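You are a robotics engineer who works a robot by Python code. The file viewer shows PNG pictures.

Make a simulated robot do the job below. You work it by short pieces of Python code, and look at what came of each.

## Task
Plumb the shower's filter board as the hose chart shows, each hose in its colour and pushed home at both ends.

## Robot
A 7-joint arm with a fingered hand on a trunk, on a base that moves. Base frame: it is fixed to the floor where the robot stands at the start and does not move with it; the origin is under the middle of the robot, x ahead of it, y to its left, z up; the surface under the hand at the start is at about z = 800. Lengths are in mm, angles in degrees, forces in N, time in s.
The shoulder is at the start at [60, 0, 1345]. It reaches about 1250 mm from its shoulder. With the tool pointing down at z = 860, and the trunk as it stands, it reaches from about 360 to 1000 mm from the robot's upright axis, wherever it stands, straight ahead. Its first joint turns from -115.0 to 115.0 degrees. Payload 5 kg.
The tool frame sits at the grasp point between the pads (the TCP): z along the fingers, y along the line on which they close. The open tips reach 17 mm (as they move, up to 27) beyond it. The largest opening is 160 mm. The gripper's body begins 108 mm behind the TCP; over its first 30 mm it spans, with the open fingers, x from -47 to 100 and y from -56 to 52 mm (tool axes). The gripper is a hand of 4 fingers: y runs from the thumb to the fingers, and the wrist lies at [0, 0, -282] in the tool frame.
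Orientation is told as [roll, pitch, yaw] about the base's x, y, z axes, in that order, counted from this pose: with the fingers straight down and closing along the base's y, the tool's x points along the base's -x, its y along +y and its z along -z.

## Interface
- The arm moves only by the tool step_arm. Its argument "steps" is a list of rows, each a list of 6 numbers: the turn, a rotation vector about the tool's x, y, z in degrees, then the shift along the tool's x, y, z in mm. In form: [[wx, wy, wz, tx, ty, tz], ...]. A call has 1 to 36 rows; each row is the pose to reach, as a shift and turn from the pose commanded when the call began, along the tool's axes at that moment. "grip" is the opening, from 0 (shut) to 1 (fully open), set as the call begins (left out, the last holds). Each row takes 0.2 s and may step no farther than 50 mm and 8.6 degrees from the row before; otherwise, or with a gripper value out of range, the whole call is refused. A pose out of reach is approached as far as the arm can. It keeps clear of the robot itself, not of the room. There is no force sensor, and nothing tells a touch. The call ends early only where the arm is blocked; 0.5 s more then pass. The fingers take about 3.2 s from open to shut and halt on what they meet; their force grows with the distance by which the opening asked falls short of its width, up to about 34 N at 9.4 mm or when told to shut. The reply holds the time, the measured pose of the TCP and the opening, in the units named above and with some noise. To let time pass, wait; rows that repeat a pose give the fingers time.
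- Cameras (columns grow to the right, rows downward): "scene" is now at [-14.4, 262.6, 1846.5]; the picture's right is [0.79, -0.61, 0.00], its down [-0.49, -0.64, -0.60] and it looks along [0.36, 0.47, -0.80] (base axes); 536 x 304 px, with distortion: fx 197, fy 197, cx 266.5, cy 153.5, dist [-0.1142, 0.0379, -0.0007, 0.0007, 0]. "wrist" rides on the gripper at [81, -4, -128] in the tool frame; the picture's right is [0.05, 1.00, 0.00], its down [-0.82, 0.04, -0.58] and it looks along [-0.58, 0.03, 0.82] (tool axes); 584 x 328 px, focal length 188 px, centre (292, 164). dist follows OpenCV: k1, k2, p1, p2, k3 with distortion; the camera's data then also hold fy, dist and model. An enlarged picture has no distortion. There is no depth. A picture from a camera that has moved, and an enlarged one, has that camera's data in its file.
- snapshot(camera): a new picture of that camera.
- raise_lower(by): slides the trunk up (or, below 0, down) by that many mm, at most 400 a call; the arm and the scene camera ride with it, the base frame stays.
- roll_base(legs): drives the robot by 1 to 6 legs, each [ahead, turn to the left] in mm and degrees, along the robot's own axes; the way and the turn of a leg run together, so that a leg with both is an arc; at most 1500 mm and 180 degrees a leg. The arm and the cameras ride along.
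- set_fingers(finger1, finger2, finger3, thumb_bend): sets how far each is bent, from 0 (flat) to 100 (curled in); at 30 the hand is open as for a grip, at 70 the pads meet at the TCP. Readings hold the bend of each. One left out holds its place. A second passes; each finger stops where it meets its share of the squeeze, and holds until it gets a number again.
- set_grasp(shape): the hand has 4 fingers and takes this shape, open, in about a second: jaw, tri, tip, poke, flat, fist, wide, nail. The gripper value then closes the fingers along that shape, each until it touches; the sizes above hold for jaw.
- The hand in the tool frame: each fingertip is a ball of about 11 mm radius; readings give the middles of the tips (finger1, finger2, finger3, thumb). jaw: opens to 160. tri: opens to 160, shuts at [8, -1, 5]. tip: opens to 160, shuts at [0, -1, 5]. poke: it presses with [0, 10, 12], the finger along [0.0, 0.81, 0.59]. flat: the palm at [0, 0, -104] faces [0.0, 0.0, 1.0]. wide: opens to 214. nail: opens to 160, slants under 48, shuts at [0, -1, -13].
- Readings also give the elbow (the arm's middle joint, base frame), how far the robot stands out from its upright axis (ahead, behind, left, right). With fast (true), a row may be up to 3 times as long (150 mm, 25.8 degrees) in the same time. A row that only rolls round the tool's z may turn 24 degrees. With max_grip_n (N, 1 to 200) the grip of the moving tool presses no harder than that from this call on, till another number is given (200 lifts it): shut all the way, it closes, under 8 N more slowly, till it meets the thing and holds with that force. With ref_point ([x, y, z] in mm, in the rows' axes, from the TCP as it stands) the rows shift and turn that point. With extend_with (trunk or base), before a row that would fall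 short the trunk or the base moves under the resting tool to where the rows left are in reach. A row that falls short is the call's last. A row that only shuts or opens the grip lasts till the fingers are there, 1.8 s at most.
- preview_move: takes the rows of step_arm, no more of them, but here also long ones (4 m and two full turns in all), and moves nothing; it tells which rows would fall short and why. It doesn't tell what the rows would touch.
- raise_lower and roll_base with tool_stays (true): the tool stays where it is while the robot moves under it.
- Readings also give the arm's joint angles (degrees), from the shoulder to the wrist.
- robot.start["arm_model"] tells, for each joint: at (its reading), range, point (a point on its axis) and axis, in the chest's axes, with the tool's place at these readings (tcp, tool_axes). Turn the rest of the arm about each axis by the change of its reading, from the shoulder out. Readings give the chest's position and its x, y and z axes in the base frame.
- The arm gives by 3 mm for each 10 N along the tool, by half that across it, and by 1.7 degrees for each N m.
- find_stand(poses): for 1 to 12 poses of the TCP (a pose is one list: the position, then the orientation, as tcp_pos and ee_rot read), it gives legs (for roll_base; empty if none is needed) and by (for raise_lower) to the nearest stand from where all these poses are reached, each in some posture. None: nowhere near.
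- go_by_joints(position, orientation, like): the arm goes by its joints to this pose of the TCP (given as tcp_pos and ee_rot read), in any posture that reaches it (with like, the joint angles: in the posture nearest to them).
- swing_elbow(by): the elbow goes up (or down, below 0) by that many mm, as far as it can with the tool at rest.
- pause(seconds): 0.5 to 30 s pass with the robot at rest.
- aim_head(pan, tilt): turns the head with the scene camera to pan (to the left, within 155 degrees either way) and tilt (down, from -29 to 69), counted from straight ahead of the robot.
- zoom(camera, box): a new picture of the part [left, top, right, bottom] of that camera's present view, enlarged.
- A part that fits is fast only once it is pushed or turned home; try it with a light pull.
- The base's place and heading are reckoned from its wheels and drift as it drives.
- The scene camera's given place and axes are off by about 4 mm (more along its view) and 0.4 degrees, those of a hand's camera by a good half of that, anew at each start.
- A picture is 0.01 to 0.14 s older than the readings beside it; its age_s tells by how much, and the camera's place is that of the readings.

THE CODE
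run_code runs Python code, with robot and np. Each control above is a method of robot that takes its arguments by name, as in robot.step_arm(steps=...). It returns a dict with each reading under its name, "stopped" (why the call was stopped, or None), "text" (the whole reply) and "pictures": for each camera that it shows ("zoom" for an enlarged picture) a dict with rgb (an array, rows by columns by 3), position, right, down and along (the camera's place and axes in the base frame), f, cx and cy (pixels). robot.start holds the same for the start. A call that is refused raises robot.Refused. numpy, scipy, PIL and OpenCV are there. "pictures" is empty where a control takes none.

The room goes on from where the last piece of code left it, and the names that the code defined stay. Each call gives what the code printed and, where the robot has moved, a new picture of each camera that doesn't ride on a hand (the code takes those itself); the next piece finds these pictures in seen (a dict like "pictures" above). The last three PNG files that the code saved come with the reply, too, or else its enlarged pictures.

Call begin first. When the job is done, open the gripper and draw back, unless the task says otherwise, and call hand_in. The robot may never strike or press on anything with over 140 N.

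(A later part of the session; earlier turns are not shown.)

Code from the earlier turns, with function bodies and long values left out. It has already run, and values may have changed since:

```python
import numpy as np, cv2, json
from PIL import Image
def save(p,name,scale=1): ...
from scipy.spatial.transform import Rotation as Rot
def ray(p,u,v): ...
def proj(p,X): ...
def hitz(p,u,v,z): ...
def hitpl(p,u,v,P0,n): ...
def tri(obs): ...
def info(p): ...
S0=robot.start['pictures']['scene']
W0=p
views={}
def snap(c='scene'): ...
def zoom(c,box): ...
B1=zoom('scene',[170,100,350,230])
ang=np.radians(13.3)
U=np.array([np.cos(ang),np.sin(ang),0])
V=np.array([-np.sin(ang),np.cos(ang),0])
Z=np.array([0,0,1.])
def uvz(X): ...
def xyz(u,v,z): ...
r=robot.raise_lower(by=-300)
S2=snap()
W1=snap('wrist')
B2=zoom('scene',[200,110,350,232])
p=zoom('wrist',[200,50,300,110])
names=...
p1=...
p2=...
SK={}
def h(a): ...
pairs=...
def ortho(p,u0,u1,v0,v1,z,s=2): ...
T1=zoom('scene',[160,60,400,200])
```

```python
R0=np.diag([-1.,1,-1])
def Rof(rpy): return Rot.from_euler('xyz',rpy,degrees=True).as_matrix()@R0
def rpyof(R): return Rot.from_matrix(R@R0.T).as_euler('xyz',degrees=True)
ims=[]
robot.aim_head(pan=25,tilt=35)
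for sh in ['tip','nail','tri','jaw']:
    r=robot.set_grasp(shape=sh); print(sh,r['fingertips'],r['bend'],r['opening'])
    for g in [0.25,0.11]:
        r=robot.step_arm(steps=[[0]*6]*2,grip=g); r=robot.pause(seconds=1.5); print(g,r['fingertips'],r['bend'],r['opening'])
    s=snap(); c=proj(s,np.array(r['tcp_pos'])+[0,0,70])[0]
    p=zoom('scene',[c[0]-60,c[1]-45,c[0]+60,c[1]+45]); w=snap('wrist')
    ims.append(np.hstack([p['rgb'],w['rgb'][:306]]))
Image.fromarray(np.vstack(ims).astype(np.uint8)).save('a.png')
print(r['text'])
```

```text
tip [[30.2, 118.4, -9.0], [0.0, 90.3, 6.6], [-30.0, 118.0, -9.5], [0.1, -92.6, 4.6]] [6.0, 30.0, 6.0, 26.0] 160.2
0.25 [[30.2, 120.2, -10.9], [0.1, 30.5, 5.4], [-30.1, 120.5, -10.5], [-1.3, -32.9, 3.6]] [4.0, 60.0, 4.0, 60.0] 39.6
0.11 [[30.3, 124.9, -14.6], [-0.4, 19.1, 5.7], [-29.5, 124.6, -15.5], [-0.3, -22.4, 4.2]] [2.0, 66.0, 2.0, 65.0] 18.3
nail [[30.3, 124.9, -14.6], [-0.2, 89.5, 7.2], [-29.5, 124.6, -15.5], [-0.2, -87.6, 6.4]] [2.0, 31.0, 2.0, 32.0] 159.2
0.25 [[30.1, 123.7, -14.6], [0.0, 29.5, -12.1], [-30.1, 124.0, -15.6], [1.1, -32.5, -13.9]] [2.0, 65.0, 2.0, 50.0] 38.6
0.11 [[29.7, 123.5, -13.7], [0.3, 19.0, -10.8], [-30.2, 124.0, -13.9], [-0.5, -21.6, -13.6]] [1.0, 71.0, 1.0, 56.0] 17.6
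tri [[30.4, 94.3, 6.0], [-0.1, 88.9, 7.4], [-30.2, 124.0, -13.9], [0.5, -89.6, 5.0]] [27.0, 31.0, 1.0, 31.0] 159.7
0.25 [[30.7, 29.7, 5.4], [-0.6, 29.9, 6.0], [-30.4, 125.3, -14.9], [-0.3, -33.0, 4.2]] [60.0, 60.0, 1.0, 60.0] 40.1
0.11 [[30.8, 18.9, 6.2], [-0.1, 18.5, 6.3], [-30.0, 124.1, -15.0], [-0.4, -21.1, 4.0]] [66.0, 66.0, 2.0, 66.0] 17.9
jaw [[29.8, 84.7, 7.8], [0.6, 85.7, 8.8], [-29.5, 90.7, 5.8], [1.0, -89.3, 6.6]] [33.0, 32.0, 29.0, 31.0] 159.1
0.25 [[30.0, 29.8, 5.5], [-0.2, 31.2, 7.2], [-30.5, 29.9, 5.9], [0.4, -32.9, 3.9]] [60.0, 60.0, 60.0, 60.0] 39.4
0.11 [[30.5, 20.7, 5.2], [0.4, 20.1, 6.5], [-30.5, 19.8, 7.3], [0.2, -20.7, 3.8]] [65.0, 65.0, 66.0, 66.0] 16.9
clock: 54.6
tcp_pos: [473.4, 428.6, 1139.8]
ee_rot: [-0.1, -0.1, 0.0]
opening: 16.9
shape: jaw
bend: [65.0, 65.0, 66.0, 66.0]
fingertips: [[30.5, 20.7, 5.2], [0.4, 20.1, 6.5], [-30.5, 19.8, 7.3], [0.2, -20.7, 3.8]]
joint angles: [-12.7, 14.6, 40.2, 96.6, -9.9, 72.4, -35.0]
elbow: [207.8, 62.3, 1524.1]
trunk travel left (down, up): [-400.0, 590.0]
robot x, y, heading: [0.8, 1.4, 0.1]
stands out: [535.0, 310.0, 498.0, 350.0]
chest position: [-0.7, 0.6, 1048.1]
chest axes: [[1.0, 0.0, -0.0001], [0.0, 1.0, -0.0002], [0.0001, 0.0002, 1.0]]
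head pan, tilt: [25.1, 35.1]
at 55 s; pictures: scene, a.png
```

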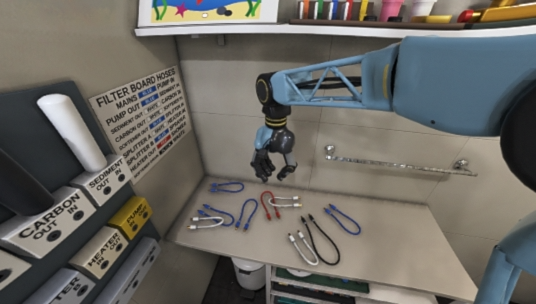

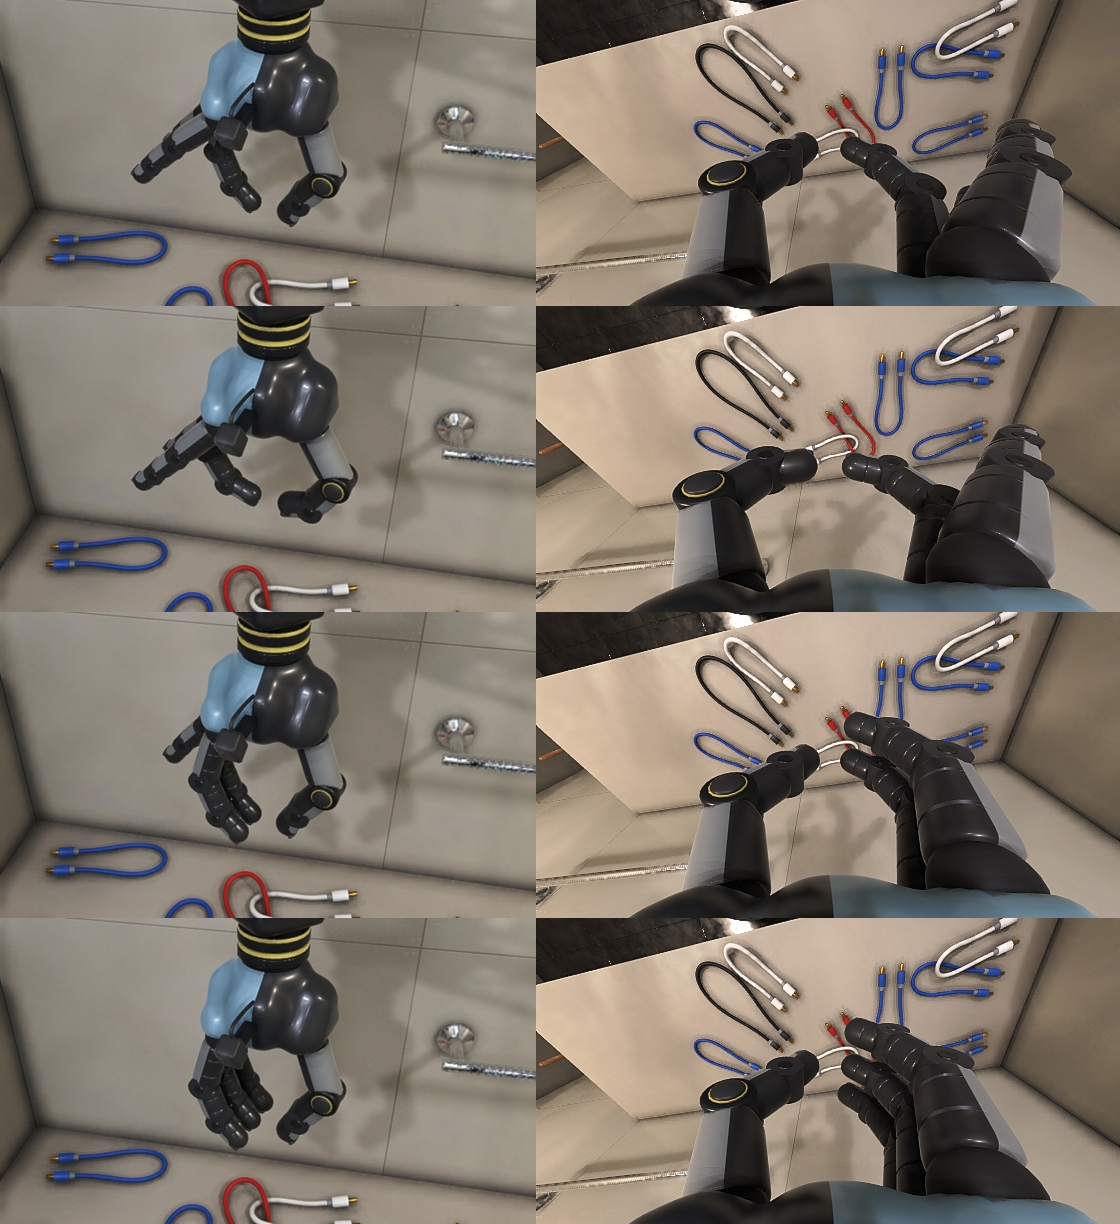

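```python
import datetime; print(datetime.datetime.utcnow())
AM=robot.start['arm_model']; Q0=np.array(AM['at']); QR=np.array(AM['range']); JP=np.array(AM['point']); JA=np.array(AM['axis']); JA/=np.linalg.norm(JA,axis=1)[:,None]
TA=np.array(AM['tool_axes']).T; TP=np.array(AM['tcp'])
def fk(q,cp=np.zeros(3),cR=np.eye(3)):
    R=cR.copy(); t=np.array(cp,float); pts=[];axs=[]
    for i in range(7):
        pts.append(R@JP[i]+t); axs.append(R@JA[i])
        Ri=Rot.from_rotvec(JA[i]*np.radians(q[i]-Q0[i])).as_matrix()
        t=t+R@(JP[i]-Ri@JP[i]); R=R@Ri
    return R@TP+t,R@TA,np.array(pts),np.array(axs)
def chest(r): return np.array(r['chest position']),np.array(r['chest axes']).T
print(fk(r['joint angles'],*chest(r))[0],r['tcp_pos'])
ims=[]
robot.set_grasp(shape='tip')
r=robot.step_arm(steps=[[0]*6]*2,grip=0.25); 
for b in [75,85,100]:
    r=robot.set_fingers(finger1=b,finger3=b); r=robot.pause(seconds=1.5); print(b,r['fingertips'],r['bend'],r['opening'],r['shape'])
    s=snap(); c=proj(s,np.array(r['tcp_pos'])+[0,0,70])[0]
    p=zoom('scene',[c[0]-50,c[1]-30,c[0]+50,c[1]+30]); w=snap('wrist')
    ims.append(np.hstack([p['rgb'],w['rgb'][:306]]))
Image.fromarray(np.vstack(ims).astype(np.uint8)).save('a.png')
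for b in [50,55,60,65,70,75]:
    r=robot.set_fingers(finger2=b,thumb_bend=b); print(b,r['fingertips'],r['bend'],r['opening'],r['shape'])
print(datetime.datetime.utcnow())
```

```text
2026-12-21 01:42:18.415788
[ 472.8  428.  1142.4] [473.4, 428.6, 1139.8]
75 [[29.8, 5.2, 3.6], [0.3, 31.1, 5.5], [-29.6, 9.1, 7.7], [0.0, -33.3, 4.0]] [72.0, 60.0, 70.0, 60.0] 33.2 fingers
85 [[29.7, -16.1, -20.7], [0.3, 31.1, 5.5], [-30.3, -17.0, -20.0], [0.0, -33.3, 4.0]] [85.0, 60.0, 85.0, 60.0] 27.1 fingers
100 [[29.2, -25.0, -52.8], [0.3, 31.1, 5.5], [-30.5, -24.5, -52.9], [0.5, -33.1, 4.2]] [100.0, 60.0, 100.0, 38.0] 49.9 fingers
50 [[29.2, -25.0, -52.8], [-0.2, 50.4, 6.7], [-30.5, -24.5, -52.9], [1.0, -42.4, -2.3]] [100.0, 50.0, 100.0, 42.0] 46.6 fingers
55 [[29.2, -25.0, -52.8], [0.1, 40.9, 7.5], [-30.5, -24.5, -52.9], [0.1, -32.3, -2.6]] [100.0, 55.0, 100.0, 45.0] 43.6 fingers
60 [[29.2, -25.0, -52.8], [-0.4, 30.6, 6.8], [-30.5, -24.5, -52.9], [0.1, -23.3, -4.0]] [100.0, 60.0, 100.0, 61.0] 42.4 fingers
65 [[29.2, -25.0, -52.8], [-0.6, 21.4, 6.9], [-30.5, -24.5, -52.9], [0.5, -14.5, -4.7]] [100.0, 65.0, 100.0, 66.0] 42.6 fingers
70 [[29.2, -25.0, -52.8], [-0.4, 13.3, 7.1], [-30.5, -24.5, -52.9], [-0.6, -5.7, -4.3]] [100.0, 69.0, 100.0, 73.0] 45.3 fingers
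75 [[29.2, -25.0, -52.8], [0.1, 14.1, 5.6], [-30.5, -24.5, -52.9], [-0.1, -3.3, -7.3]] [100.0, 69.0, 100.0, 73.0] 44.7 fingers
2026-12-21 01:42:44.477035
at 73 s; pictures: scene, a.png
```

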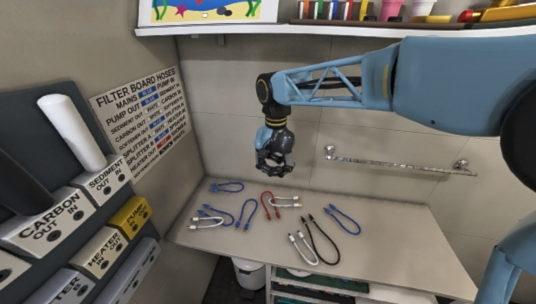

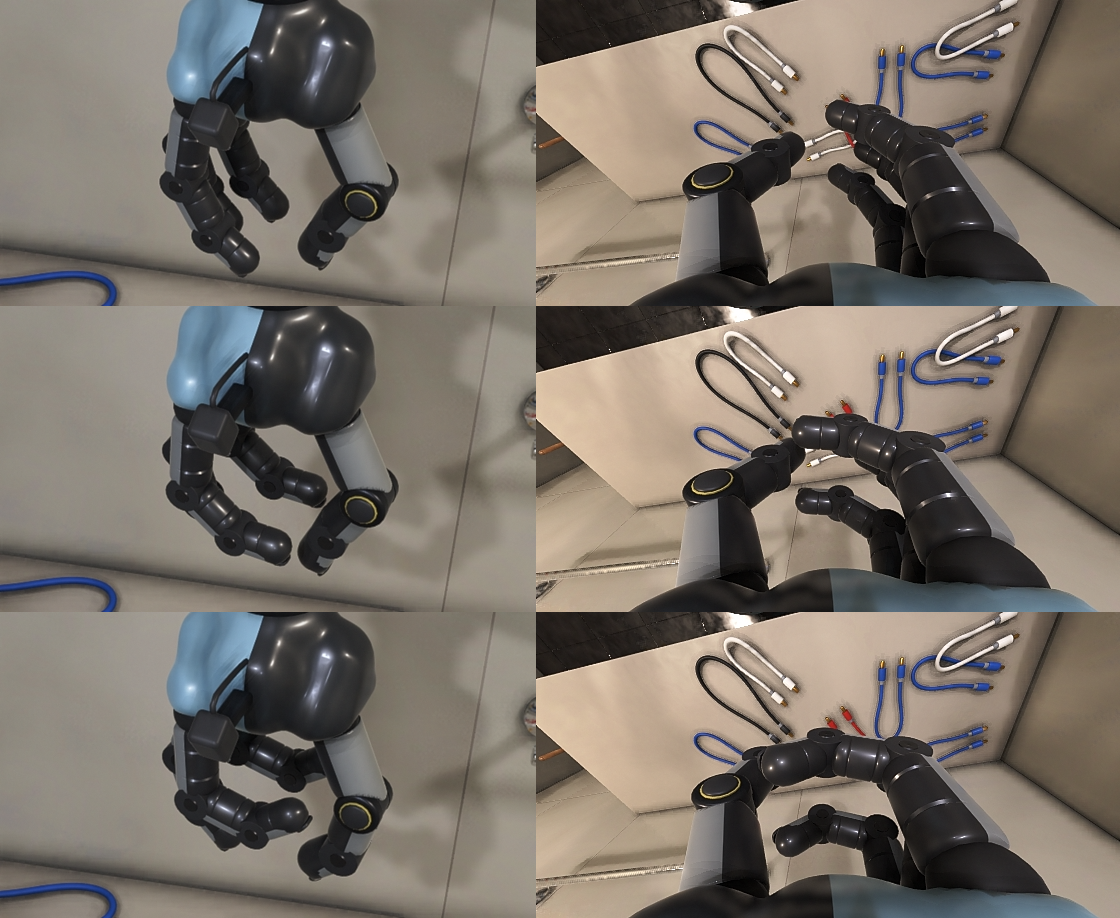

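```python
r=robot.set_grasp(shape='tip'); r=robot.step_arm(steps=[[0]*6]*2,grip=0.2)
ims=[]
for pan,tilt in [(0,69),(-90,69),(-155,69),(110,69)]:
    r=robot.aim_head(pan=pan,tilt=tilt); q=snap(); views[(pan,tilt)]=q; ims.append(q['rgb'])
Image.fromarray(np.vstack([np.hstack(ims[:2]),np.hstack(ims[2:])]).astype(np.uint8)).resize((1608,912),Image.LANCZOS).save('a.png')
```

```text
at 86 s; pictures: scene, a.png
```

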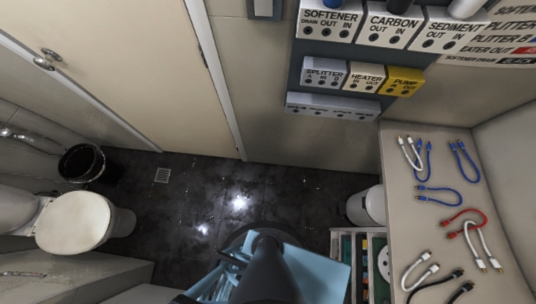

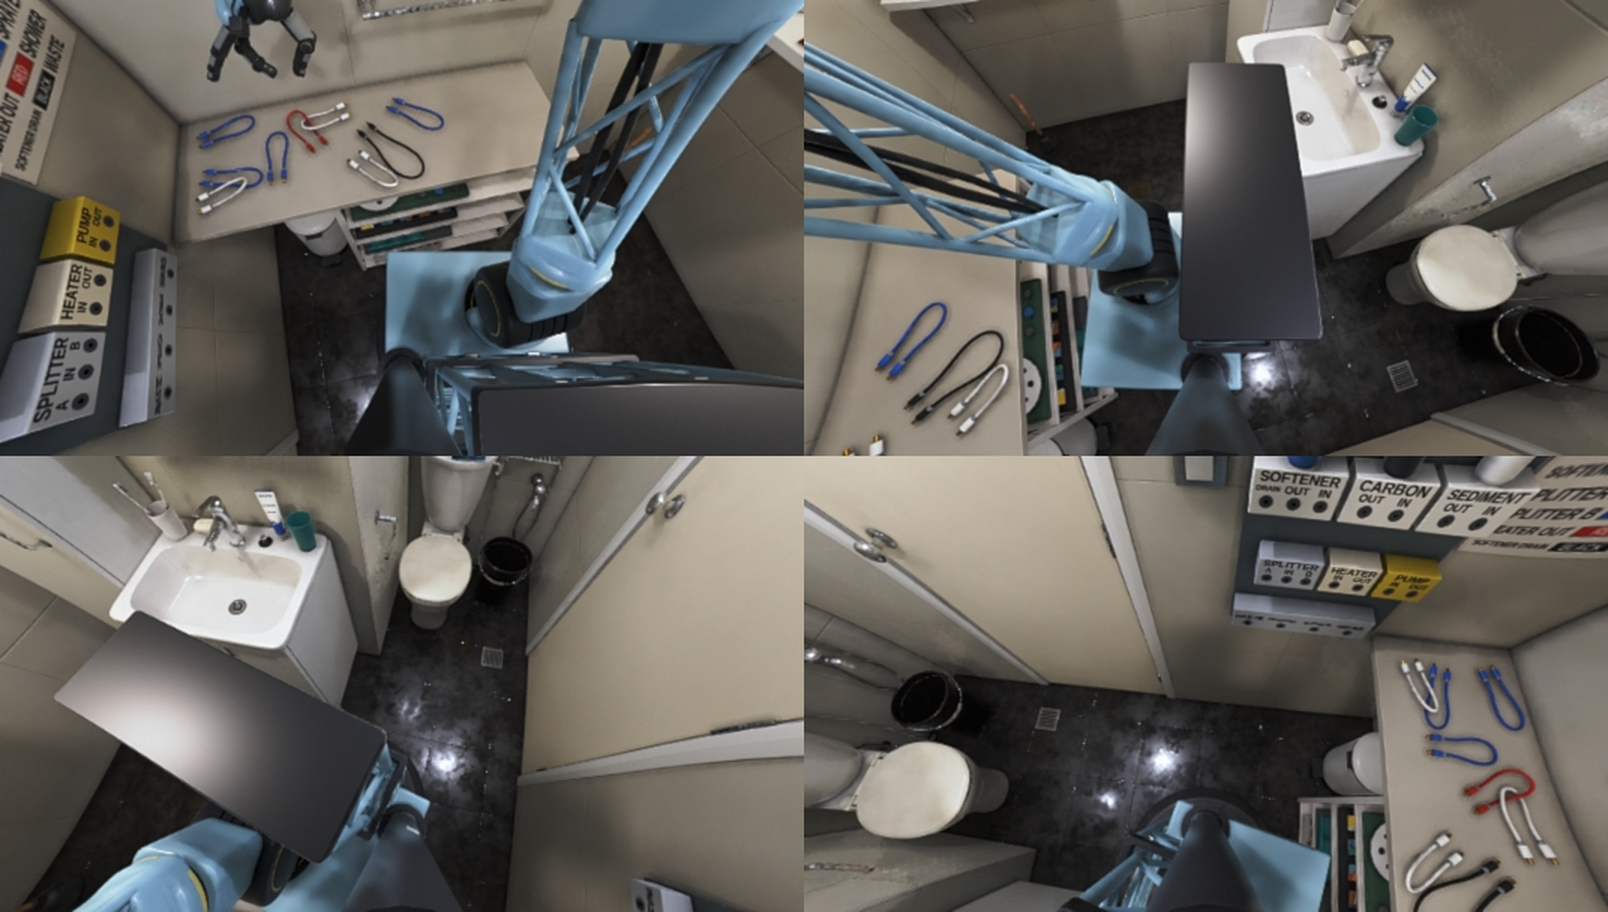

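```python
r=robot.roll_base(legs=[[0,38]],tool_stays=True); print(r['text'])
robot.aim_head(pan=25,tilt=45)
```

```text
clock: 92.5
tcp_pos: [479.5, 423.2, 1141.3]
ee_rot: [0.3, 0.0, -0.7]
opening: 30.4
shape: tip
bend: [2.0, 62.0, 1.0, 62.0]
fingertips: [[30.3, 123.8, -14.9], [-0.4, 26.1, 6.4], [-30.4, 124.0, -14.3], [0.3, -29.0, 4.0]]
joint angles: [13.3, 10.4, 20.4, 99.1, -3.7, 71.0, -44.0]
elbow: [160.9, 104.3, 1533.6]
trunk travel left (down, up): [-402.0, 588.0]
robot x, y, heading: [-1.5, 0.9, 37.2]
stands out: [755.0, 310.0, 503.0, 350.0]
chest position: [-0.7, 0.4, 1048.1]
chest axes: [[0.795, 0.6066, -0.0001], [-0.6066, 0.795, 0.0], [0.0001, 0.0, 1.0]]
head pan, tilt: [110.0, 68.7]
at 95 s; pictures: scene
```

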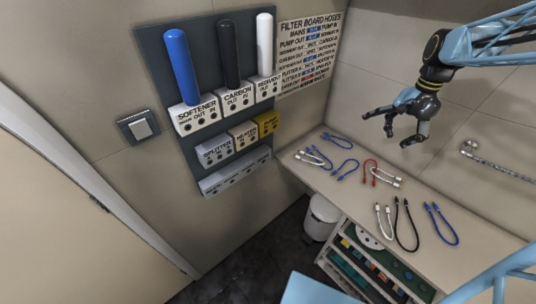

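```python
lib='''
LAST=None
def rd(r):
    global LAST
    LAST=r; return r
def P(): return np.array(LAST['tcp_pos'])
def RR(): return Rof(LAST['ee_rot'])
def Q(): return np.array(LAST['joint angles'])
def nrm(a): a=np.array(a,float); return a/np.linalg.norm(a)
def Rgrasp(a,s,theta):
    a=nrm(a); s=nrm(s-a*(a@s)); t=np.radians(theta)
    z=a*np.cos(t)-s*np.sin(t); x=a*np.sin(t)+s*np.cos(t)
    return np.stack([x,np.cross(z,x),z],1)
def Rins(phi,theta=45): f=np.radians(phi); return Rgrasp(V,Z*np.cos(f)+U*np.sin(f),theta)
def ik(p,R,q0,it=60,bias=0.0):
    q=np.array(q0,float); cp,cR=chest(LAST); mid=QR.mean(1); hr=(QR[:,1]-QR[:,0])/2
    for k in range(it):
        t,Rc,pts,ax=fk(q,cp,cR)
        e=np.r_[(p-t)/300,Rot.from_matrix(R@Rc.T).as_rotvec()]
        if np.linalg.norm(e)<1e-3 and (bias==0 or k>3): break
        J=np.vstack([np.cross(ax,t-pts).T/300,ax.T])
        Ji=J.T@np.linalg.inv(J@J.T+1e-3*np.eye(6))
        dq=np.degrees(Ji@e)
        if bias: dq+=(np.eye(7)-Ji@J)@(-bias*((q-mid)/hr)**5)
        m=np.abs(dq).max()
        if m>15: dq*=15/m
        q=np.clip(q+dq,QR[:,0],QR[:,1])
    return q,np.linalg.norm(e)
HANDPTS=np.array([[0,20,5,11],[0,-22,4,11],[30,124,-15,11],[-30,124,-15,11],[30,85,-50,13],[-30,85,-50,13],[0,55,-35,14],[0,-62,-45,20],[81,-4,-135,25],[0,0,-135,58],[0,0,-210,45],[0,0,-282,55]],float)
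BOX=dict(wall=(-2000,900,768,900,0,2500),back=(850,1000,-2000,900,0,2500),table=(440,900,-470,900,760,800),board=(-5,410,709,900,845,1500),shelf=(660,900,-2000,900,1490,1900),bar=(765,900,-420,200,1020,1130),switch=(-150,-30,750,900,1180,1290))
def clear(p,R,q=None):
    S=np.c_[p+HANDPTS[:,:3]@R.T,HANDPTS[:,3]]
    if q is not None:
        pts=fk(q,*chest(LAST))[2]
        S=np.vstack([S]+[np.r_[pts[3]+(pts[5]-pts[3])*f,85-35*f] for f in (0,.25,.5,.75)])
    X=uvz(S[:,:3]); best=(1e9,None,None)
    for n,b in BOX.items():
        lo=np.array(b[0::2]);hi=np.array(b[1::2])
        d=np.linalg.norm(np.maximum(np.maximum(lo-X,X-hi),0),axis=1)-S[:,3]
        if d.min()<best[0]: best=(round(d.min(),1),n,int(d.argmin()))
    return best
def path(wps,mm=30,deg=6,ref=None,p0=None,R0_=None):
    p0=P() if p0 is None else p0; Ra=RR() if R0_ is None else R0_; out=[]
    ref=np.zeros(3) if ref is None else np.array(ref,float)
    for p1,R1 in wps:
        p1=np.array(p1,float); R1=Ra if R1 is None else R1
        w=Rot.from_matrix(Ra.T@R1).as_rotvec()
        n=max(1,int(np.ceil(max(np.linalg.norm(p1-p0)/mm,np.degrees(np.linalg.norm(w))/deg))))
        c0=p0+Ra@ref; c1=p1+R1@ref
        for i in range(1,n+1):
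            Ri=Ra@Rot.from_rotvec(w*i/n).as_matrix(); out.append((c0+(c1-c0)*i/n-Ri@ref,Ri))
        p0,Ra=p1,R1
    return out
def rows_of(ps,p0,Ra): return [list(map(float,np.r_[np.degrees(Rot.from_matrix(Ra.T@R).as_rotvec()),Ra.T@(p-p0)])) for p,R in ps]
def sim(ps,q=None):
    q=Q() if q is None else q; worst=(1e9,); emax=0
    for p,R in ps:
        q,e=ik(p,R,q,bias=3); emax=max(emax,e); c=clear(p,R,q)
        if c[0]<worst[0]: worst=c
    return q,emax,worst
def st():
    print('uvz',uvz(P()),'q',Q(),'elbow',uvz(LAST['elbow']),'open',LAST['opening'],'stop',LAST['stopped'],'t',LAST['clock'])
def go(wps,mm=30,deg=6,minclear=10,ref=None,**kw):
    ps=path(wps,mm,deg,ref)
    q,e,c=sim(ps)
    if c[0]<minclear: raise Exception(f'clearance {c} q {q} e {e}')
    while ps:
        n=0
        while n<min(34,len(ps)) and np.degrees(np.linalg.norm(Rot.from_matrix(RR().T@ps[n][1]).as_rotvec()))<170: n+=1
        rows=rows_of(ps[:n],P(),RR()); tgt=ps[n-1]; ps=ps[n:]
        r=rd(robot.step_arm(steps=rows,**kw))
        if r['stopped'] or np.linalg.norm(P()-tgt[0])>12:
            print(r['text']); raise Exception('stopped/short '+str(r['stopped']))
    return r
def rel(d,mm=3,**kw):
    d=RR().T@np.array(d,float); n=max(1,int(np.ceil(np.linalg.norm(d)/mm)))
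    r=rd(robot.step_arm(steps=[[0,0,0]+list(map(float,d*i/n)) for i in range(1,n+1)],**kw))
    if r['stopped']: print('STOP',r['stopped'])
    return r
def grip(mm,**kw): return rd(robot.step_arm(steps=[[0]*6],grip=float(mm)/160,**kw))
def wait(s=0.5): return rd(robot.pause(seconds=s))
def look(X):
    cp,cR=chest(LAST); d=cR.T@(np.array(X)-cp)-np.array([-60,205,540])
    rd(robot.aim_head(pan=float(np.degrees(np.arctan2(d[1],d[0]))),tilt=float(np.clip(np.degrees(np.arctan2(-d[2],np.hypot(d[0],d[1]))),-29,69))))
def zat(cam,X,w,base=None):
    b=snap(cam) if base is None else base; c=proj(b,X)[0]; H,W=b['rgb'].shape[:2]; hh=w*H/W
    x0=np.clip(c[0]-w/2,0,W-w); y0=np.clip(c[1]-hh/2,0,H-hh)
    return zoom(cam,[x0,y0,x0+w,y0+hh])
'''
exec(lib)
wait(); st()
for phi in [0,30,45,60,90,-45,-90]:
    for s in [(31,670,1222),(377,670,1222),(48,670,875),(310,670,875)]:
        print(phi,s,*sim(path([(xyz(300,450,1150),Rins(90,45)),(xyz(*s),Rins(phi))])))
```

```text
uvz [ 564.   301.6 1141.2] q [ 13.3  10.4  20.4  99.1  -3.8  71.  -43.9] elbow [ 180.6   64.5 1533.6] open 30.4 stop None t 95.0
0 (31, 670, 1222) [  9.9 -16.   67.1 116.1  37.8  28.7  59.7] 7.754006103063123e-05 (np.float64(17.4), 'board', 2)
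0 (377, 670, 1222) [  1.7   8.3  35.3 103.1  33.3  35.8  34.4] 3.0452935358655936e-05 (np.float64(24.5), 'board', 0)
0 (48, 670, 875) [-87.5  25.4 -23.3 135.2 163.9  25.  -68.2] 0.00021450263954347028 (np.float64(17.4), 'board', 2)
0 (310, 670, 875) [-20.4  29.2  18.4 125.9 133.4  18.8 -72.6] 7.39557384283847e-05 (np.float64(24.5), 'board', 0)
30 (31, 670, 1222) [  0.7  -5.4  53.8 117.9  64.2  37.6  47.4] 3.405874439011003e-05 (np.float64(17.4), 'board', 2)
30 (377, 670, 1222) [ 3.9 16.9 32.8 96.3 47.8 55.4 39.1] 3.0452935358655936e-05 (np.float64(24.5), 'board', 0)
30 (48, 670, 875) [-28.8  30.7  28.8 134.  138.   29.1 -49.2] 7.60390041495981e-05 (np.float64(17.7), 'board', 2)
30 (310, 670, 875) [ -0.5  39.3  33.2 117.9  79.1  27.9 -12.2] 3.0452935358655936e-05 (np.float64(17.2), 'table', 3)
45 (31, 670, 1222) [  0.5  -1.1  51.1 119.6  76.4  44.1  42.8] 3.0452935358655936e-05 (np.float64(17.4), 'board', 2)
45 (377, 670, 1222) [ 5.3 21.6 32.7 94.4 54.1 63.1 43.2] 3.0452935358655936e-05 (np.float64(24.5), 'board', 0)
45 (48, 670, 875) [-18.5  37.8  35.3 132.5 123.1  34.5 -34.4] 4.679515975487862e-05 (np.float64(24.5), 'board', 0)
45 (310, 670, 875) [  0.1  43.8  30.7 113.8  73.2  40.    0.4] 3.0452935358655936e-05 (np.float64(11.1), 'table', 2)
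60 (31, 670, 1222) [  1.    3.9  50.3 121.7  86.7  50.6  40.1] 3.0452935358655936e-05 (np.float64(17.4), 'board', 2)
60 (377, 670, 1222) [ 6.8 26.3 33.6 93.6 60.4 69.3 47.7] 3.0452935358655936e-05 (np.float64(24.5), 'board', 0)
60 (48, 670, 875) [-12.8  45.3  37.6 130.5 112.1  41.5 -22.6] 3.0803052696716216e-05 (np.float64(24.5), 'board', 0)
60 (310, 670, 875) [  1.3  49.4  30.  109.9  71.1  50.5   9.4] 3.0452935358655936e-05 (np.float64(24.5), 'board', 0)
90 (31, 670, 1222) [  1.3  16.1  51.5 126.5 103.8  62.5  36.8] 3.0452935358655936e-05 (np.float64(17.4), 'board', 2)
90 (377, 670, 1222) [ 9.9 35.  37.  95.8 73.7 77.8 56.6] 3.0452935358655936e-05 (np.float64(17.4), 'board', 2)
90 (48, 670, 875) [ -7.6  61.2  39.  125.7  99.8  57.   -5.7] 3.0452935358655936e-05 (np.float64(24.5), 'board', 0)
90 (310, 670, 875) [  3.9  61.8  31.6 103.9  71.9  67.3  24. ] 3.0452935358655936e-05 (np.float64(20.0), 'table', 11)
-45 (31, 670, 1222) [ 12.5 -17.9  86.6 117.9 -53.7  30.7 125.2] 0.0008813561890402575 (np.float64(17.4), 'board', 2)
-45 (377, 670, 1222) [  3.4   2.3  48.3 117.1 -82.3  13.3 123.1] 0.00037920537416948866 (np.float64(24.5), 'board', 0)
-45 (48, 670, 875) [-112.    68.4  -73.9  147.   162.8    7.7  -38.5] 1.8416467513583616 (np.float64(17.4), 'board', 2)
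-45 (310, 670, 875) [-106.8   61.4  -67.8  133.2  163.9   41.1  -74.5] 0.0002039289637048858 (np.float64(17.4), 'board', 2)
-90 (31, 670, 1222) [ 40.8 -18.  126.2 124.  -97.8  62.7 140.9] 0.03157018605647815 (np.float64(17.4), 'board', 2)
-90 (377, 670, 1222) [ 73.1 -18.  116.2 128.7  32.5 -45.   -6.8] 0.0008922378991605051 (np.float64(17.4), 'board', 2)
-90 (48, 670, 875) [-112.   155.  -147.   126.7  103.    69.6   39.8] 0.4731028939719554 (np.float64(17.4), 'board', 2)
-90 (310, 670, 875) [-112.   155.  -109.   131.4  136.8   45.7   13.6] 0.4321253946930311 (np.float64(17.4), 'board', 2)
at 95 s; pictures: scene
```

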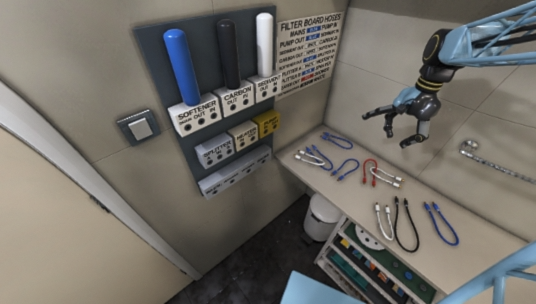

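```python
go([(xyz(330,480,1150),Rins(90,20))]); st()
save(snap('wrist'),'a.png',2)
```

```text
uvz [ 328.6  478.  1148.3] q [ 14.4  12.8  18.8 137.7  95.   82.3  29.4] elbow [ 199.8   64.6 1523.3] open 30.4 stop None t 101.0
at 101 s; pictures: scene, a.png
```

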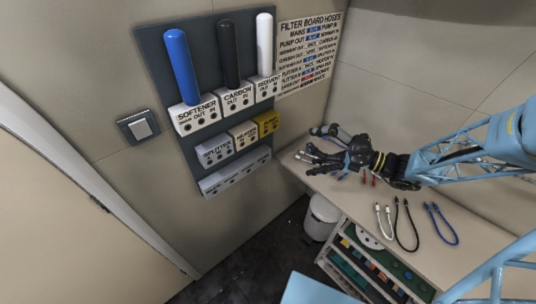

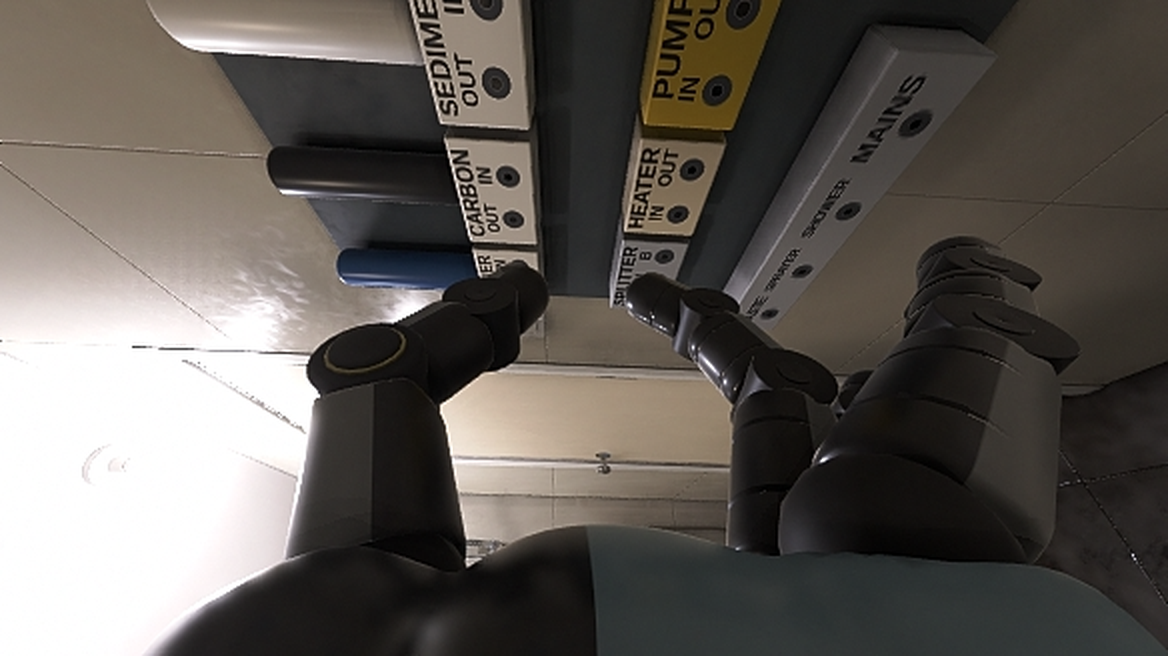

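```python
go([(xyz(190,620,1222),Rins(60,30))]); st()
w=snap('wrist'); save(w,'a.png',1)
p=zat('wrist',SK['CARB_IN'],98,w); save(p,'b.png',2)
p=zat('scene',SK['CARB_OUT'],90); save(p,'c.png',2)
print(proj(w,[SK['CARB_IN'],SK['CARB_OUT']]))
```

```text
uvz [ 189.1  622.8 1221.4] q [ -0.2   1.1  29.9 127.5  94.8  59.6  27.5] elbow [  88.9   61.5 1547.3] open 30.4 stop None t 103.1
[[324.9  35.4]
 [292.2  79.2]]
at 103 s; pictures: scene, a.png, b.png, c.png
```

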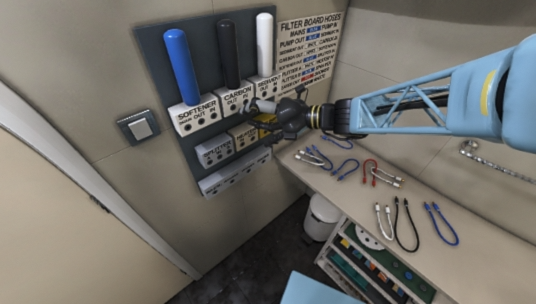

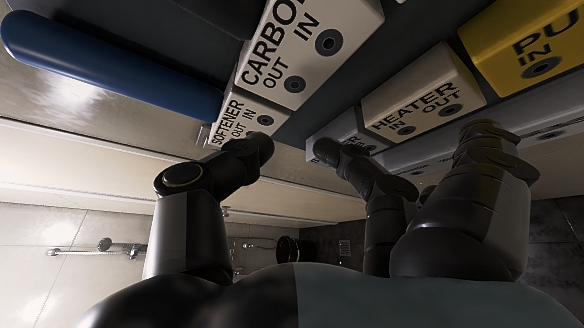

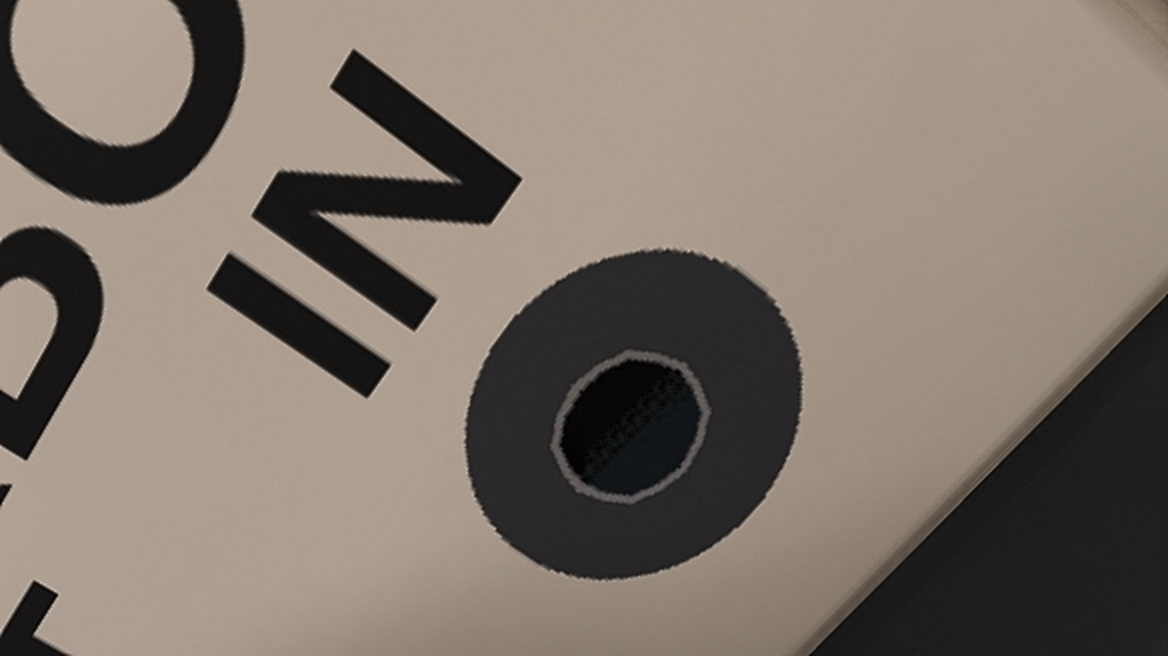

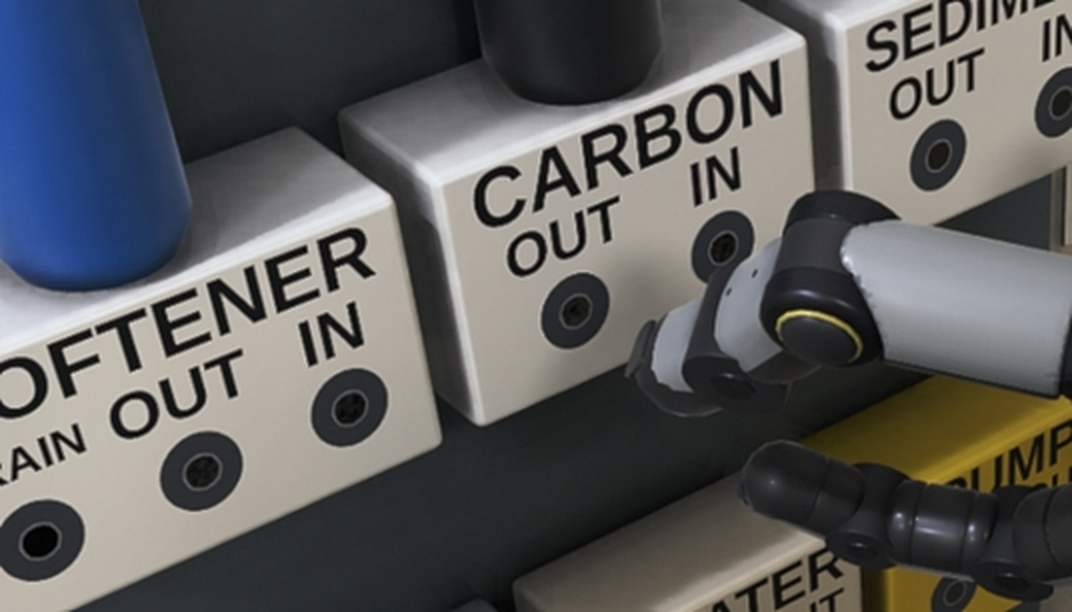

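```python
lib2='''
from scipy.optimize import least_squares
from scipy.ndimage import map_coordinates
def rect(p,C,e1,e2,half,s):
    g=np.arange(-half,half+1e-6,1/s); a,b=np.meshgrid(g,g)
    X=C+a[...,None]*e1+b[...,None]*e2
    q=proj(p,X.reshape(-1,3)).reshape(a.shape+(2,)).astype(np.float32)
    return cv2.remap(np.asarray(p['rgb']).astype(np.uint8),q[...,0],q[...,1],cv2.INTER_LINEAR,borderMode=cv2.BORDER_CONSTANT,borderValue=0),g
def ring(p,C,srch=9,r0=11,minfrac=0.7):
    s=5; half=srch+r0+4
    im,g=rect(p,C,U,-Z,half,s); L=np.log(im[...,:2].astype(float).mean(2)+12); L=cv2.GaussianBlur(L,(0,0),1.0)
    k=np.arange(-(r0+3)*s,(r0+3)*s+1)/s; rr=np.hypot(*np.meshgrid(k,k))
    K=((rr>r0+.3)&(rr<r0+2.5)).astype(float); K/=K.sum(); K2=((rr<r0-.3)&(rr>r0-4)).astype(float); K-=K2/K2.sum()
    sc=cv2.filter2D(L,-1,K); m=np.abs(g)<=srch; sc[~m]=-9; sc[:,~m]=-9
    j,i=np.unravel_index(sc.argmax(),sc.shape); c=np.array([g[i],g[j]])
    an=np.linspace(0,2*np.pi,72,endpoint=False); rs=np.arange(r0-2.5,r0+2.5,0.1)
    G=cv2.GaussianBlur(im[...,:2].astype(float).mean(2),(0,0),1.0)
    for it in range(2):
        pts=[]
        for a in an:
            v=map_coordinates(G,[(c[1]+rs*np.sin(a)+half)*s,(c[0]+rs*np.cos(a)+half)*s],order=1)
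            lo,hi=np.median(v[:8]),np.median(v[-8:])
            if hi<lo*1.25+4 or lo<3: continue
            t=np.clip((v-lo)/(hi-lo),0,1); r=rs[-1]+0.05-t.sum()*0.1
            pts.append(c+r*np.array([np.cos(a),np.sin(a)]))
        if len(pts)<72*minfrac: return None
        pts=np.array(pts)
        f=least_squares(lambda x:np.linalg.norm(pts-x[:2],axis=1)-x[2],[*c,r0],loss='cauchy',f_scale=0.15); c=f.x[:2]
    good=np.abs(f.fun)<0.4
    if good.sum()<72*minfrac: return None
    X=C+c[0]*U-c[1]*Z
    return dict(px=proj(p,X)[0],X=X,r=f.x[2],n=int(good.sum()),rms=float(np.sqrt((f.fun[good]**2).mean())))
def meta(p): return {k:v for k,v in p.items() if k!='rgb'}
'''
exec(lib2)
for n in SK: x=uvz(SK[n]); SK[n]=xyz(x[0],709,x[2])
OBS=[]
def survey(cam,tag,maxd=420):
    w=snap(cam); out=[]
    for n in names:
        c=proj(w,SK[n])[0]; d=SK[n]-w['position']; H,W=w['rgb'].shape[:2]
        if not(20<c[0]<W-20 and 14<c[1]<(H-14 if cam=='scene' else 135)) or d@w['along']<0: continue
        if np.linalg.norm(d)>maxd or nrm(d)@V<0.4: continue
        p=zat(cam,SK[n],98 if cam=='wrist' else 90,w); g=ring(p,SK[n],srch=12)
        if g: OBS.append(dict(cam=cam,tag=tag,n=n,p=meta(p),px=g['px'],tcp=P(),R=RR())); out.append((n,np.round(uvz(g['X'])[[0,2]],1).tolist(),round(g['r'],2)))
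    print(tag,out)
wait(); survey('wrist',0)
a=[snap('wrist') for i in range(4)]
for w in a: print(np.round(w['position'],2).tolist(),np.round(w['along'],4).tolist(),w['age_s'])
for i in range(4): wait(); print(LAST['tcp_pos'],LAST['ee_rot'])
```

```text
0 [('SOFT_IN', [111.3, 1216.1], np.float64(11.37)), ('CARB_OUT', [183.2, 1215.8], np.float64(11.42)), ('CARB_IN', [234.8, 1215.6], np.float64(11.45)), ('HEAT_IN', [201.7, 1040.8], np.float64(11.36)), ('HEAT_OUT', [253.3, 1040.3], np.float64(11.39)), ('PUMP_IN', [322.4, 1039.7], np.float64(11.39))]
[171.1, 607.8, 1291.1] [-0.8516, 0.2255, -0.4733] 0.021
[171.1, 607.8, 1291.1] [-0.8516, 0.2255, -0.4733] 0.021
[171.1, 607.8, 1291.1] [-0.8516, 0.2255, -0.4733] 0.021
[171.1, 607.8, 1291.1] [-0.8516, 0.2255, -0.4733] 0.021
[41.1, 649.3, 1221.3] [-74.2, 25.2, -132.9]
[41.1, 649.3, 1221.3] [-74.2, 25.2, -132.9]
[41.1, 649.3, 1221.3] [-74.2, 25.2, -132.9]
[41.2, 649.3, 1221.3] [-74.2, 25.2, -132.9]
at 106 s; pictures: scene, 123_zoom.png, 124_zoom.png, 125_zoom.png
```

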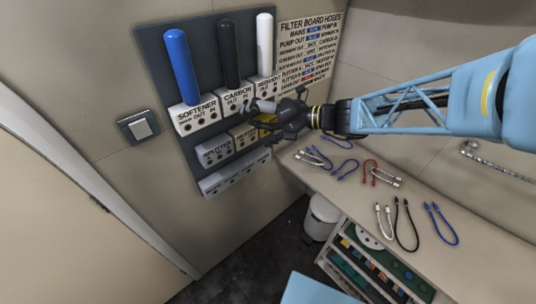

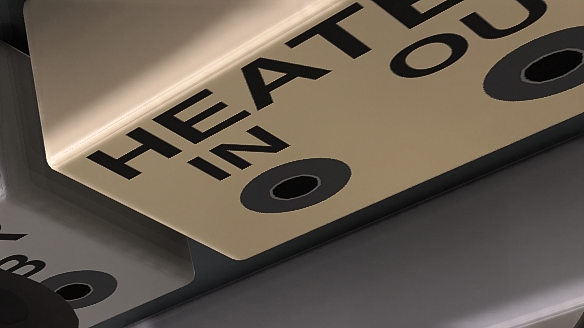

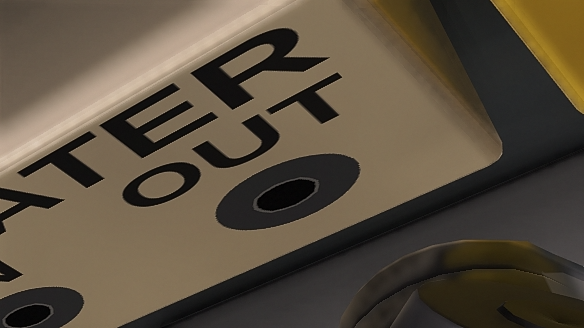

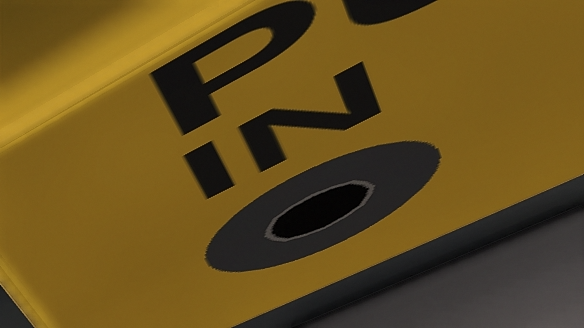

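```python
def blank(): Image.new('RGB',(8,8)).save('a.png')
poses=[(40,620,1222,60,30),(20,630,1200,20,35),(150,590,1230,0,10),(280,620,1222,45,35),(300,600,1200,90,10),(300,620,1060,60,30),(200,600,1100,115,20),(150,620,1050,20,35),(40,620,1050,60,30),(60,600,1000,90,0),(30,620,890,60,30),(130,620,900,30,30),(230,600,930,70,20),(200,560,1050,45,0)]
for i,(u,v,z,ph,th) in enumerate(poses):
    go([(xyz(u,v,z),Rins(ph,th))]); wait(); survey('wrist',i+1)
st(); blank()
```

```text
1 [('SOFT_DRAIN', [26.7, 1215.4], np.float64(11.49)), ('SOFT_OUT', [71.2, 1215.2], np.float64(11.46)), ('SPL_IN', [102.2, 1038.6], np.float64(11.49)), ('SPL_B', [143.8, 1038.3], np.float64(11.51))]
2 [('SOFT_DRAIN', [31.7, 1212.0], np.float64(11.59)), ('SOFT_OUT', [76.7, 1211.9], np.float64(11.56)), ('SOFT_IN', [120.9, 1211.8], np.float64(11.61))]
clock: 111.2
tcp_pos: [-124.2, 619.9, 1201.5]
ee_rot: [-32.0, 50.3, -102.8]
opening: 30.4
shape: tip
bend: [2.0, 62.0, 1.0, 62.0]
fingertips: [[30.3, 123.8, -14.9], [-0.4, 26.1, 6.4], [-30.4, 124.0, -14.3], [0.3, -29.0, 4.0]]
joint angles: [-25.1, -12.4, 32.8, 129.9, 81.9, 22.1, 26.2]
elbow: [-4.8, -15.7, 1543.3]
out of reach, approached as far as the arm can: row 1 (row 1: the arm would meet the robot's body; short by 23.0 mm and 5.0 degrees)
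joints allow a turn about the tool's z of: [0.0, -30.0]
trunk travel left (down, up): [-402.0, 588.0]
robot x, y, heading: [-1.5, 0.9, 37.2]
stands out: [414.0, 310.0, 603.0, 350.0]
chest position: [-0.8, 0.6, 1047.9]
chest axes: [[0.7952, 0.6063, 0.0], [-0.6063, 0.7952, -0.0002], [-0.0001, 0.0001, 1.0]]
head pan, tilt: [25.0, 45.0]
Traceback (most recent call last):
  File "code17", line 5, in <module>
    go([(xyz(u,v,z),Rins(ph,th))]); wait(); survey('wrist',i+1)
    ~~^^^^^^^^^^^^^^^^^^^^^^^^^^^^
Exception: stopped/short None
at 111 s; pictures: scene, 146_zoom.png, 147_zoom.png, 148_zoom.png
```

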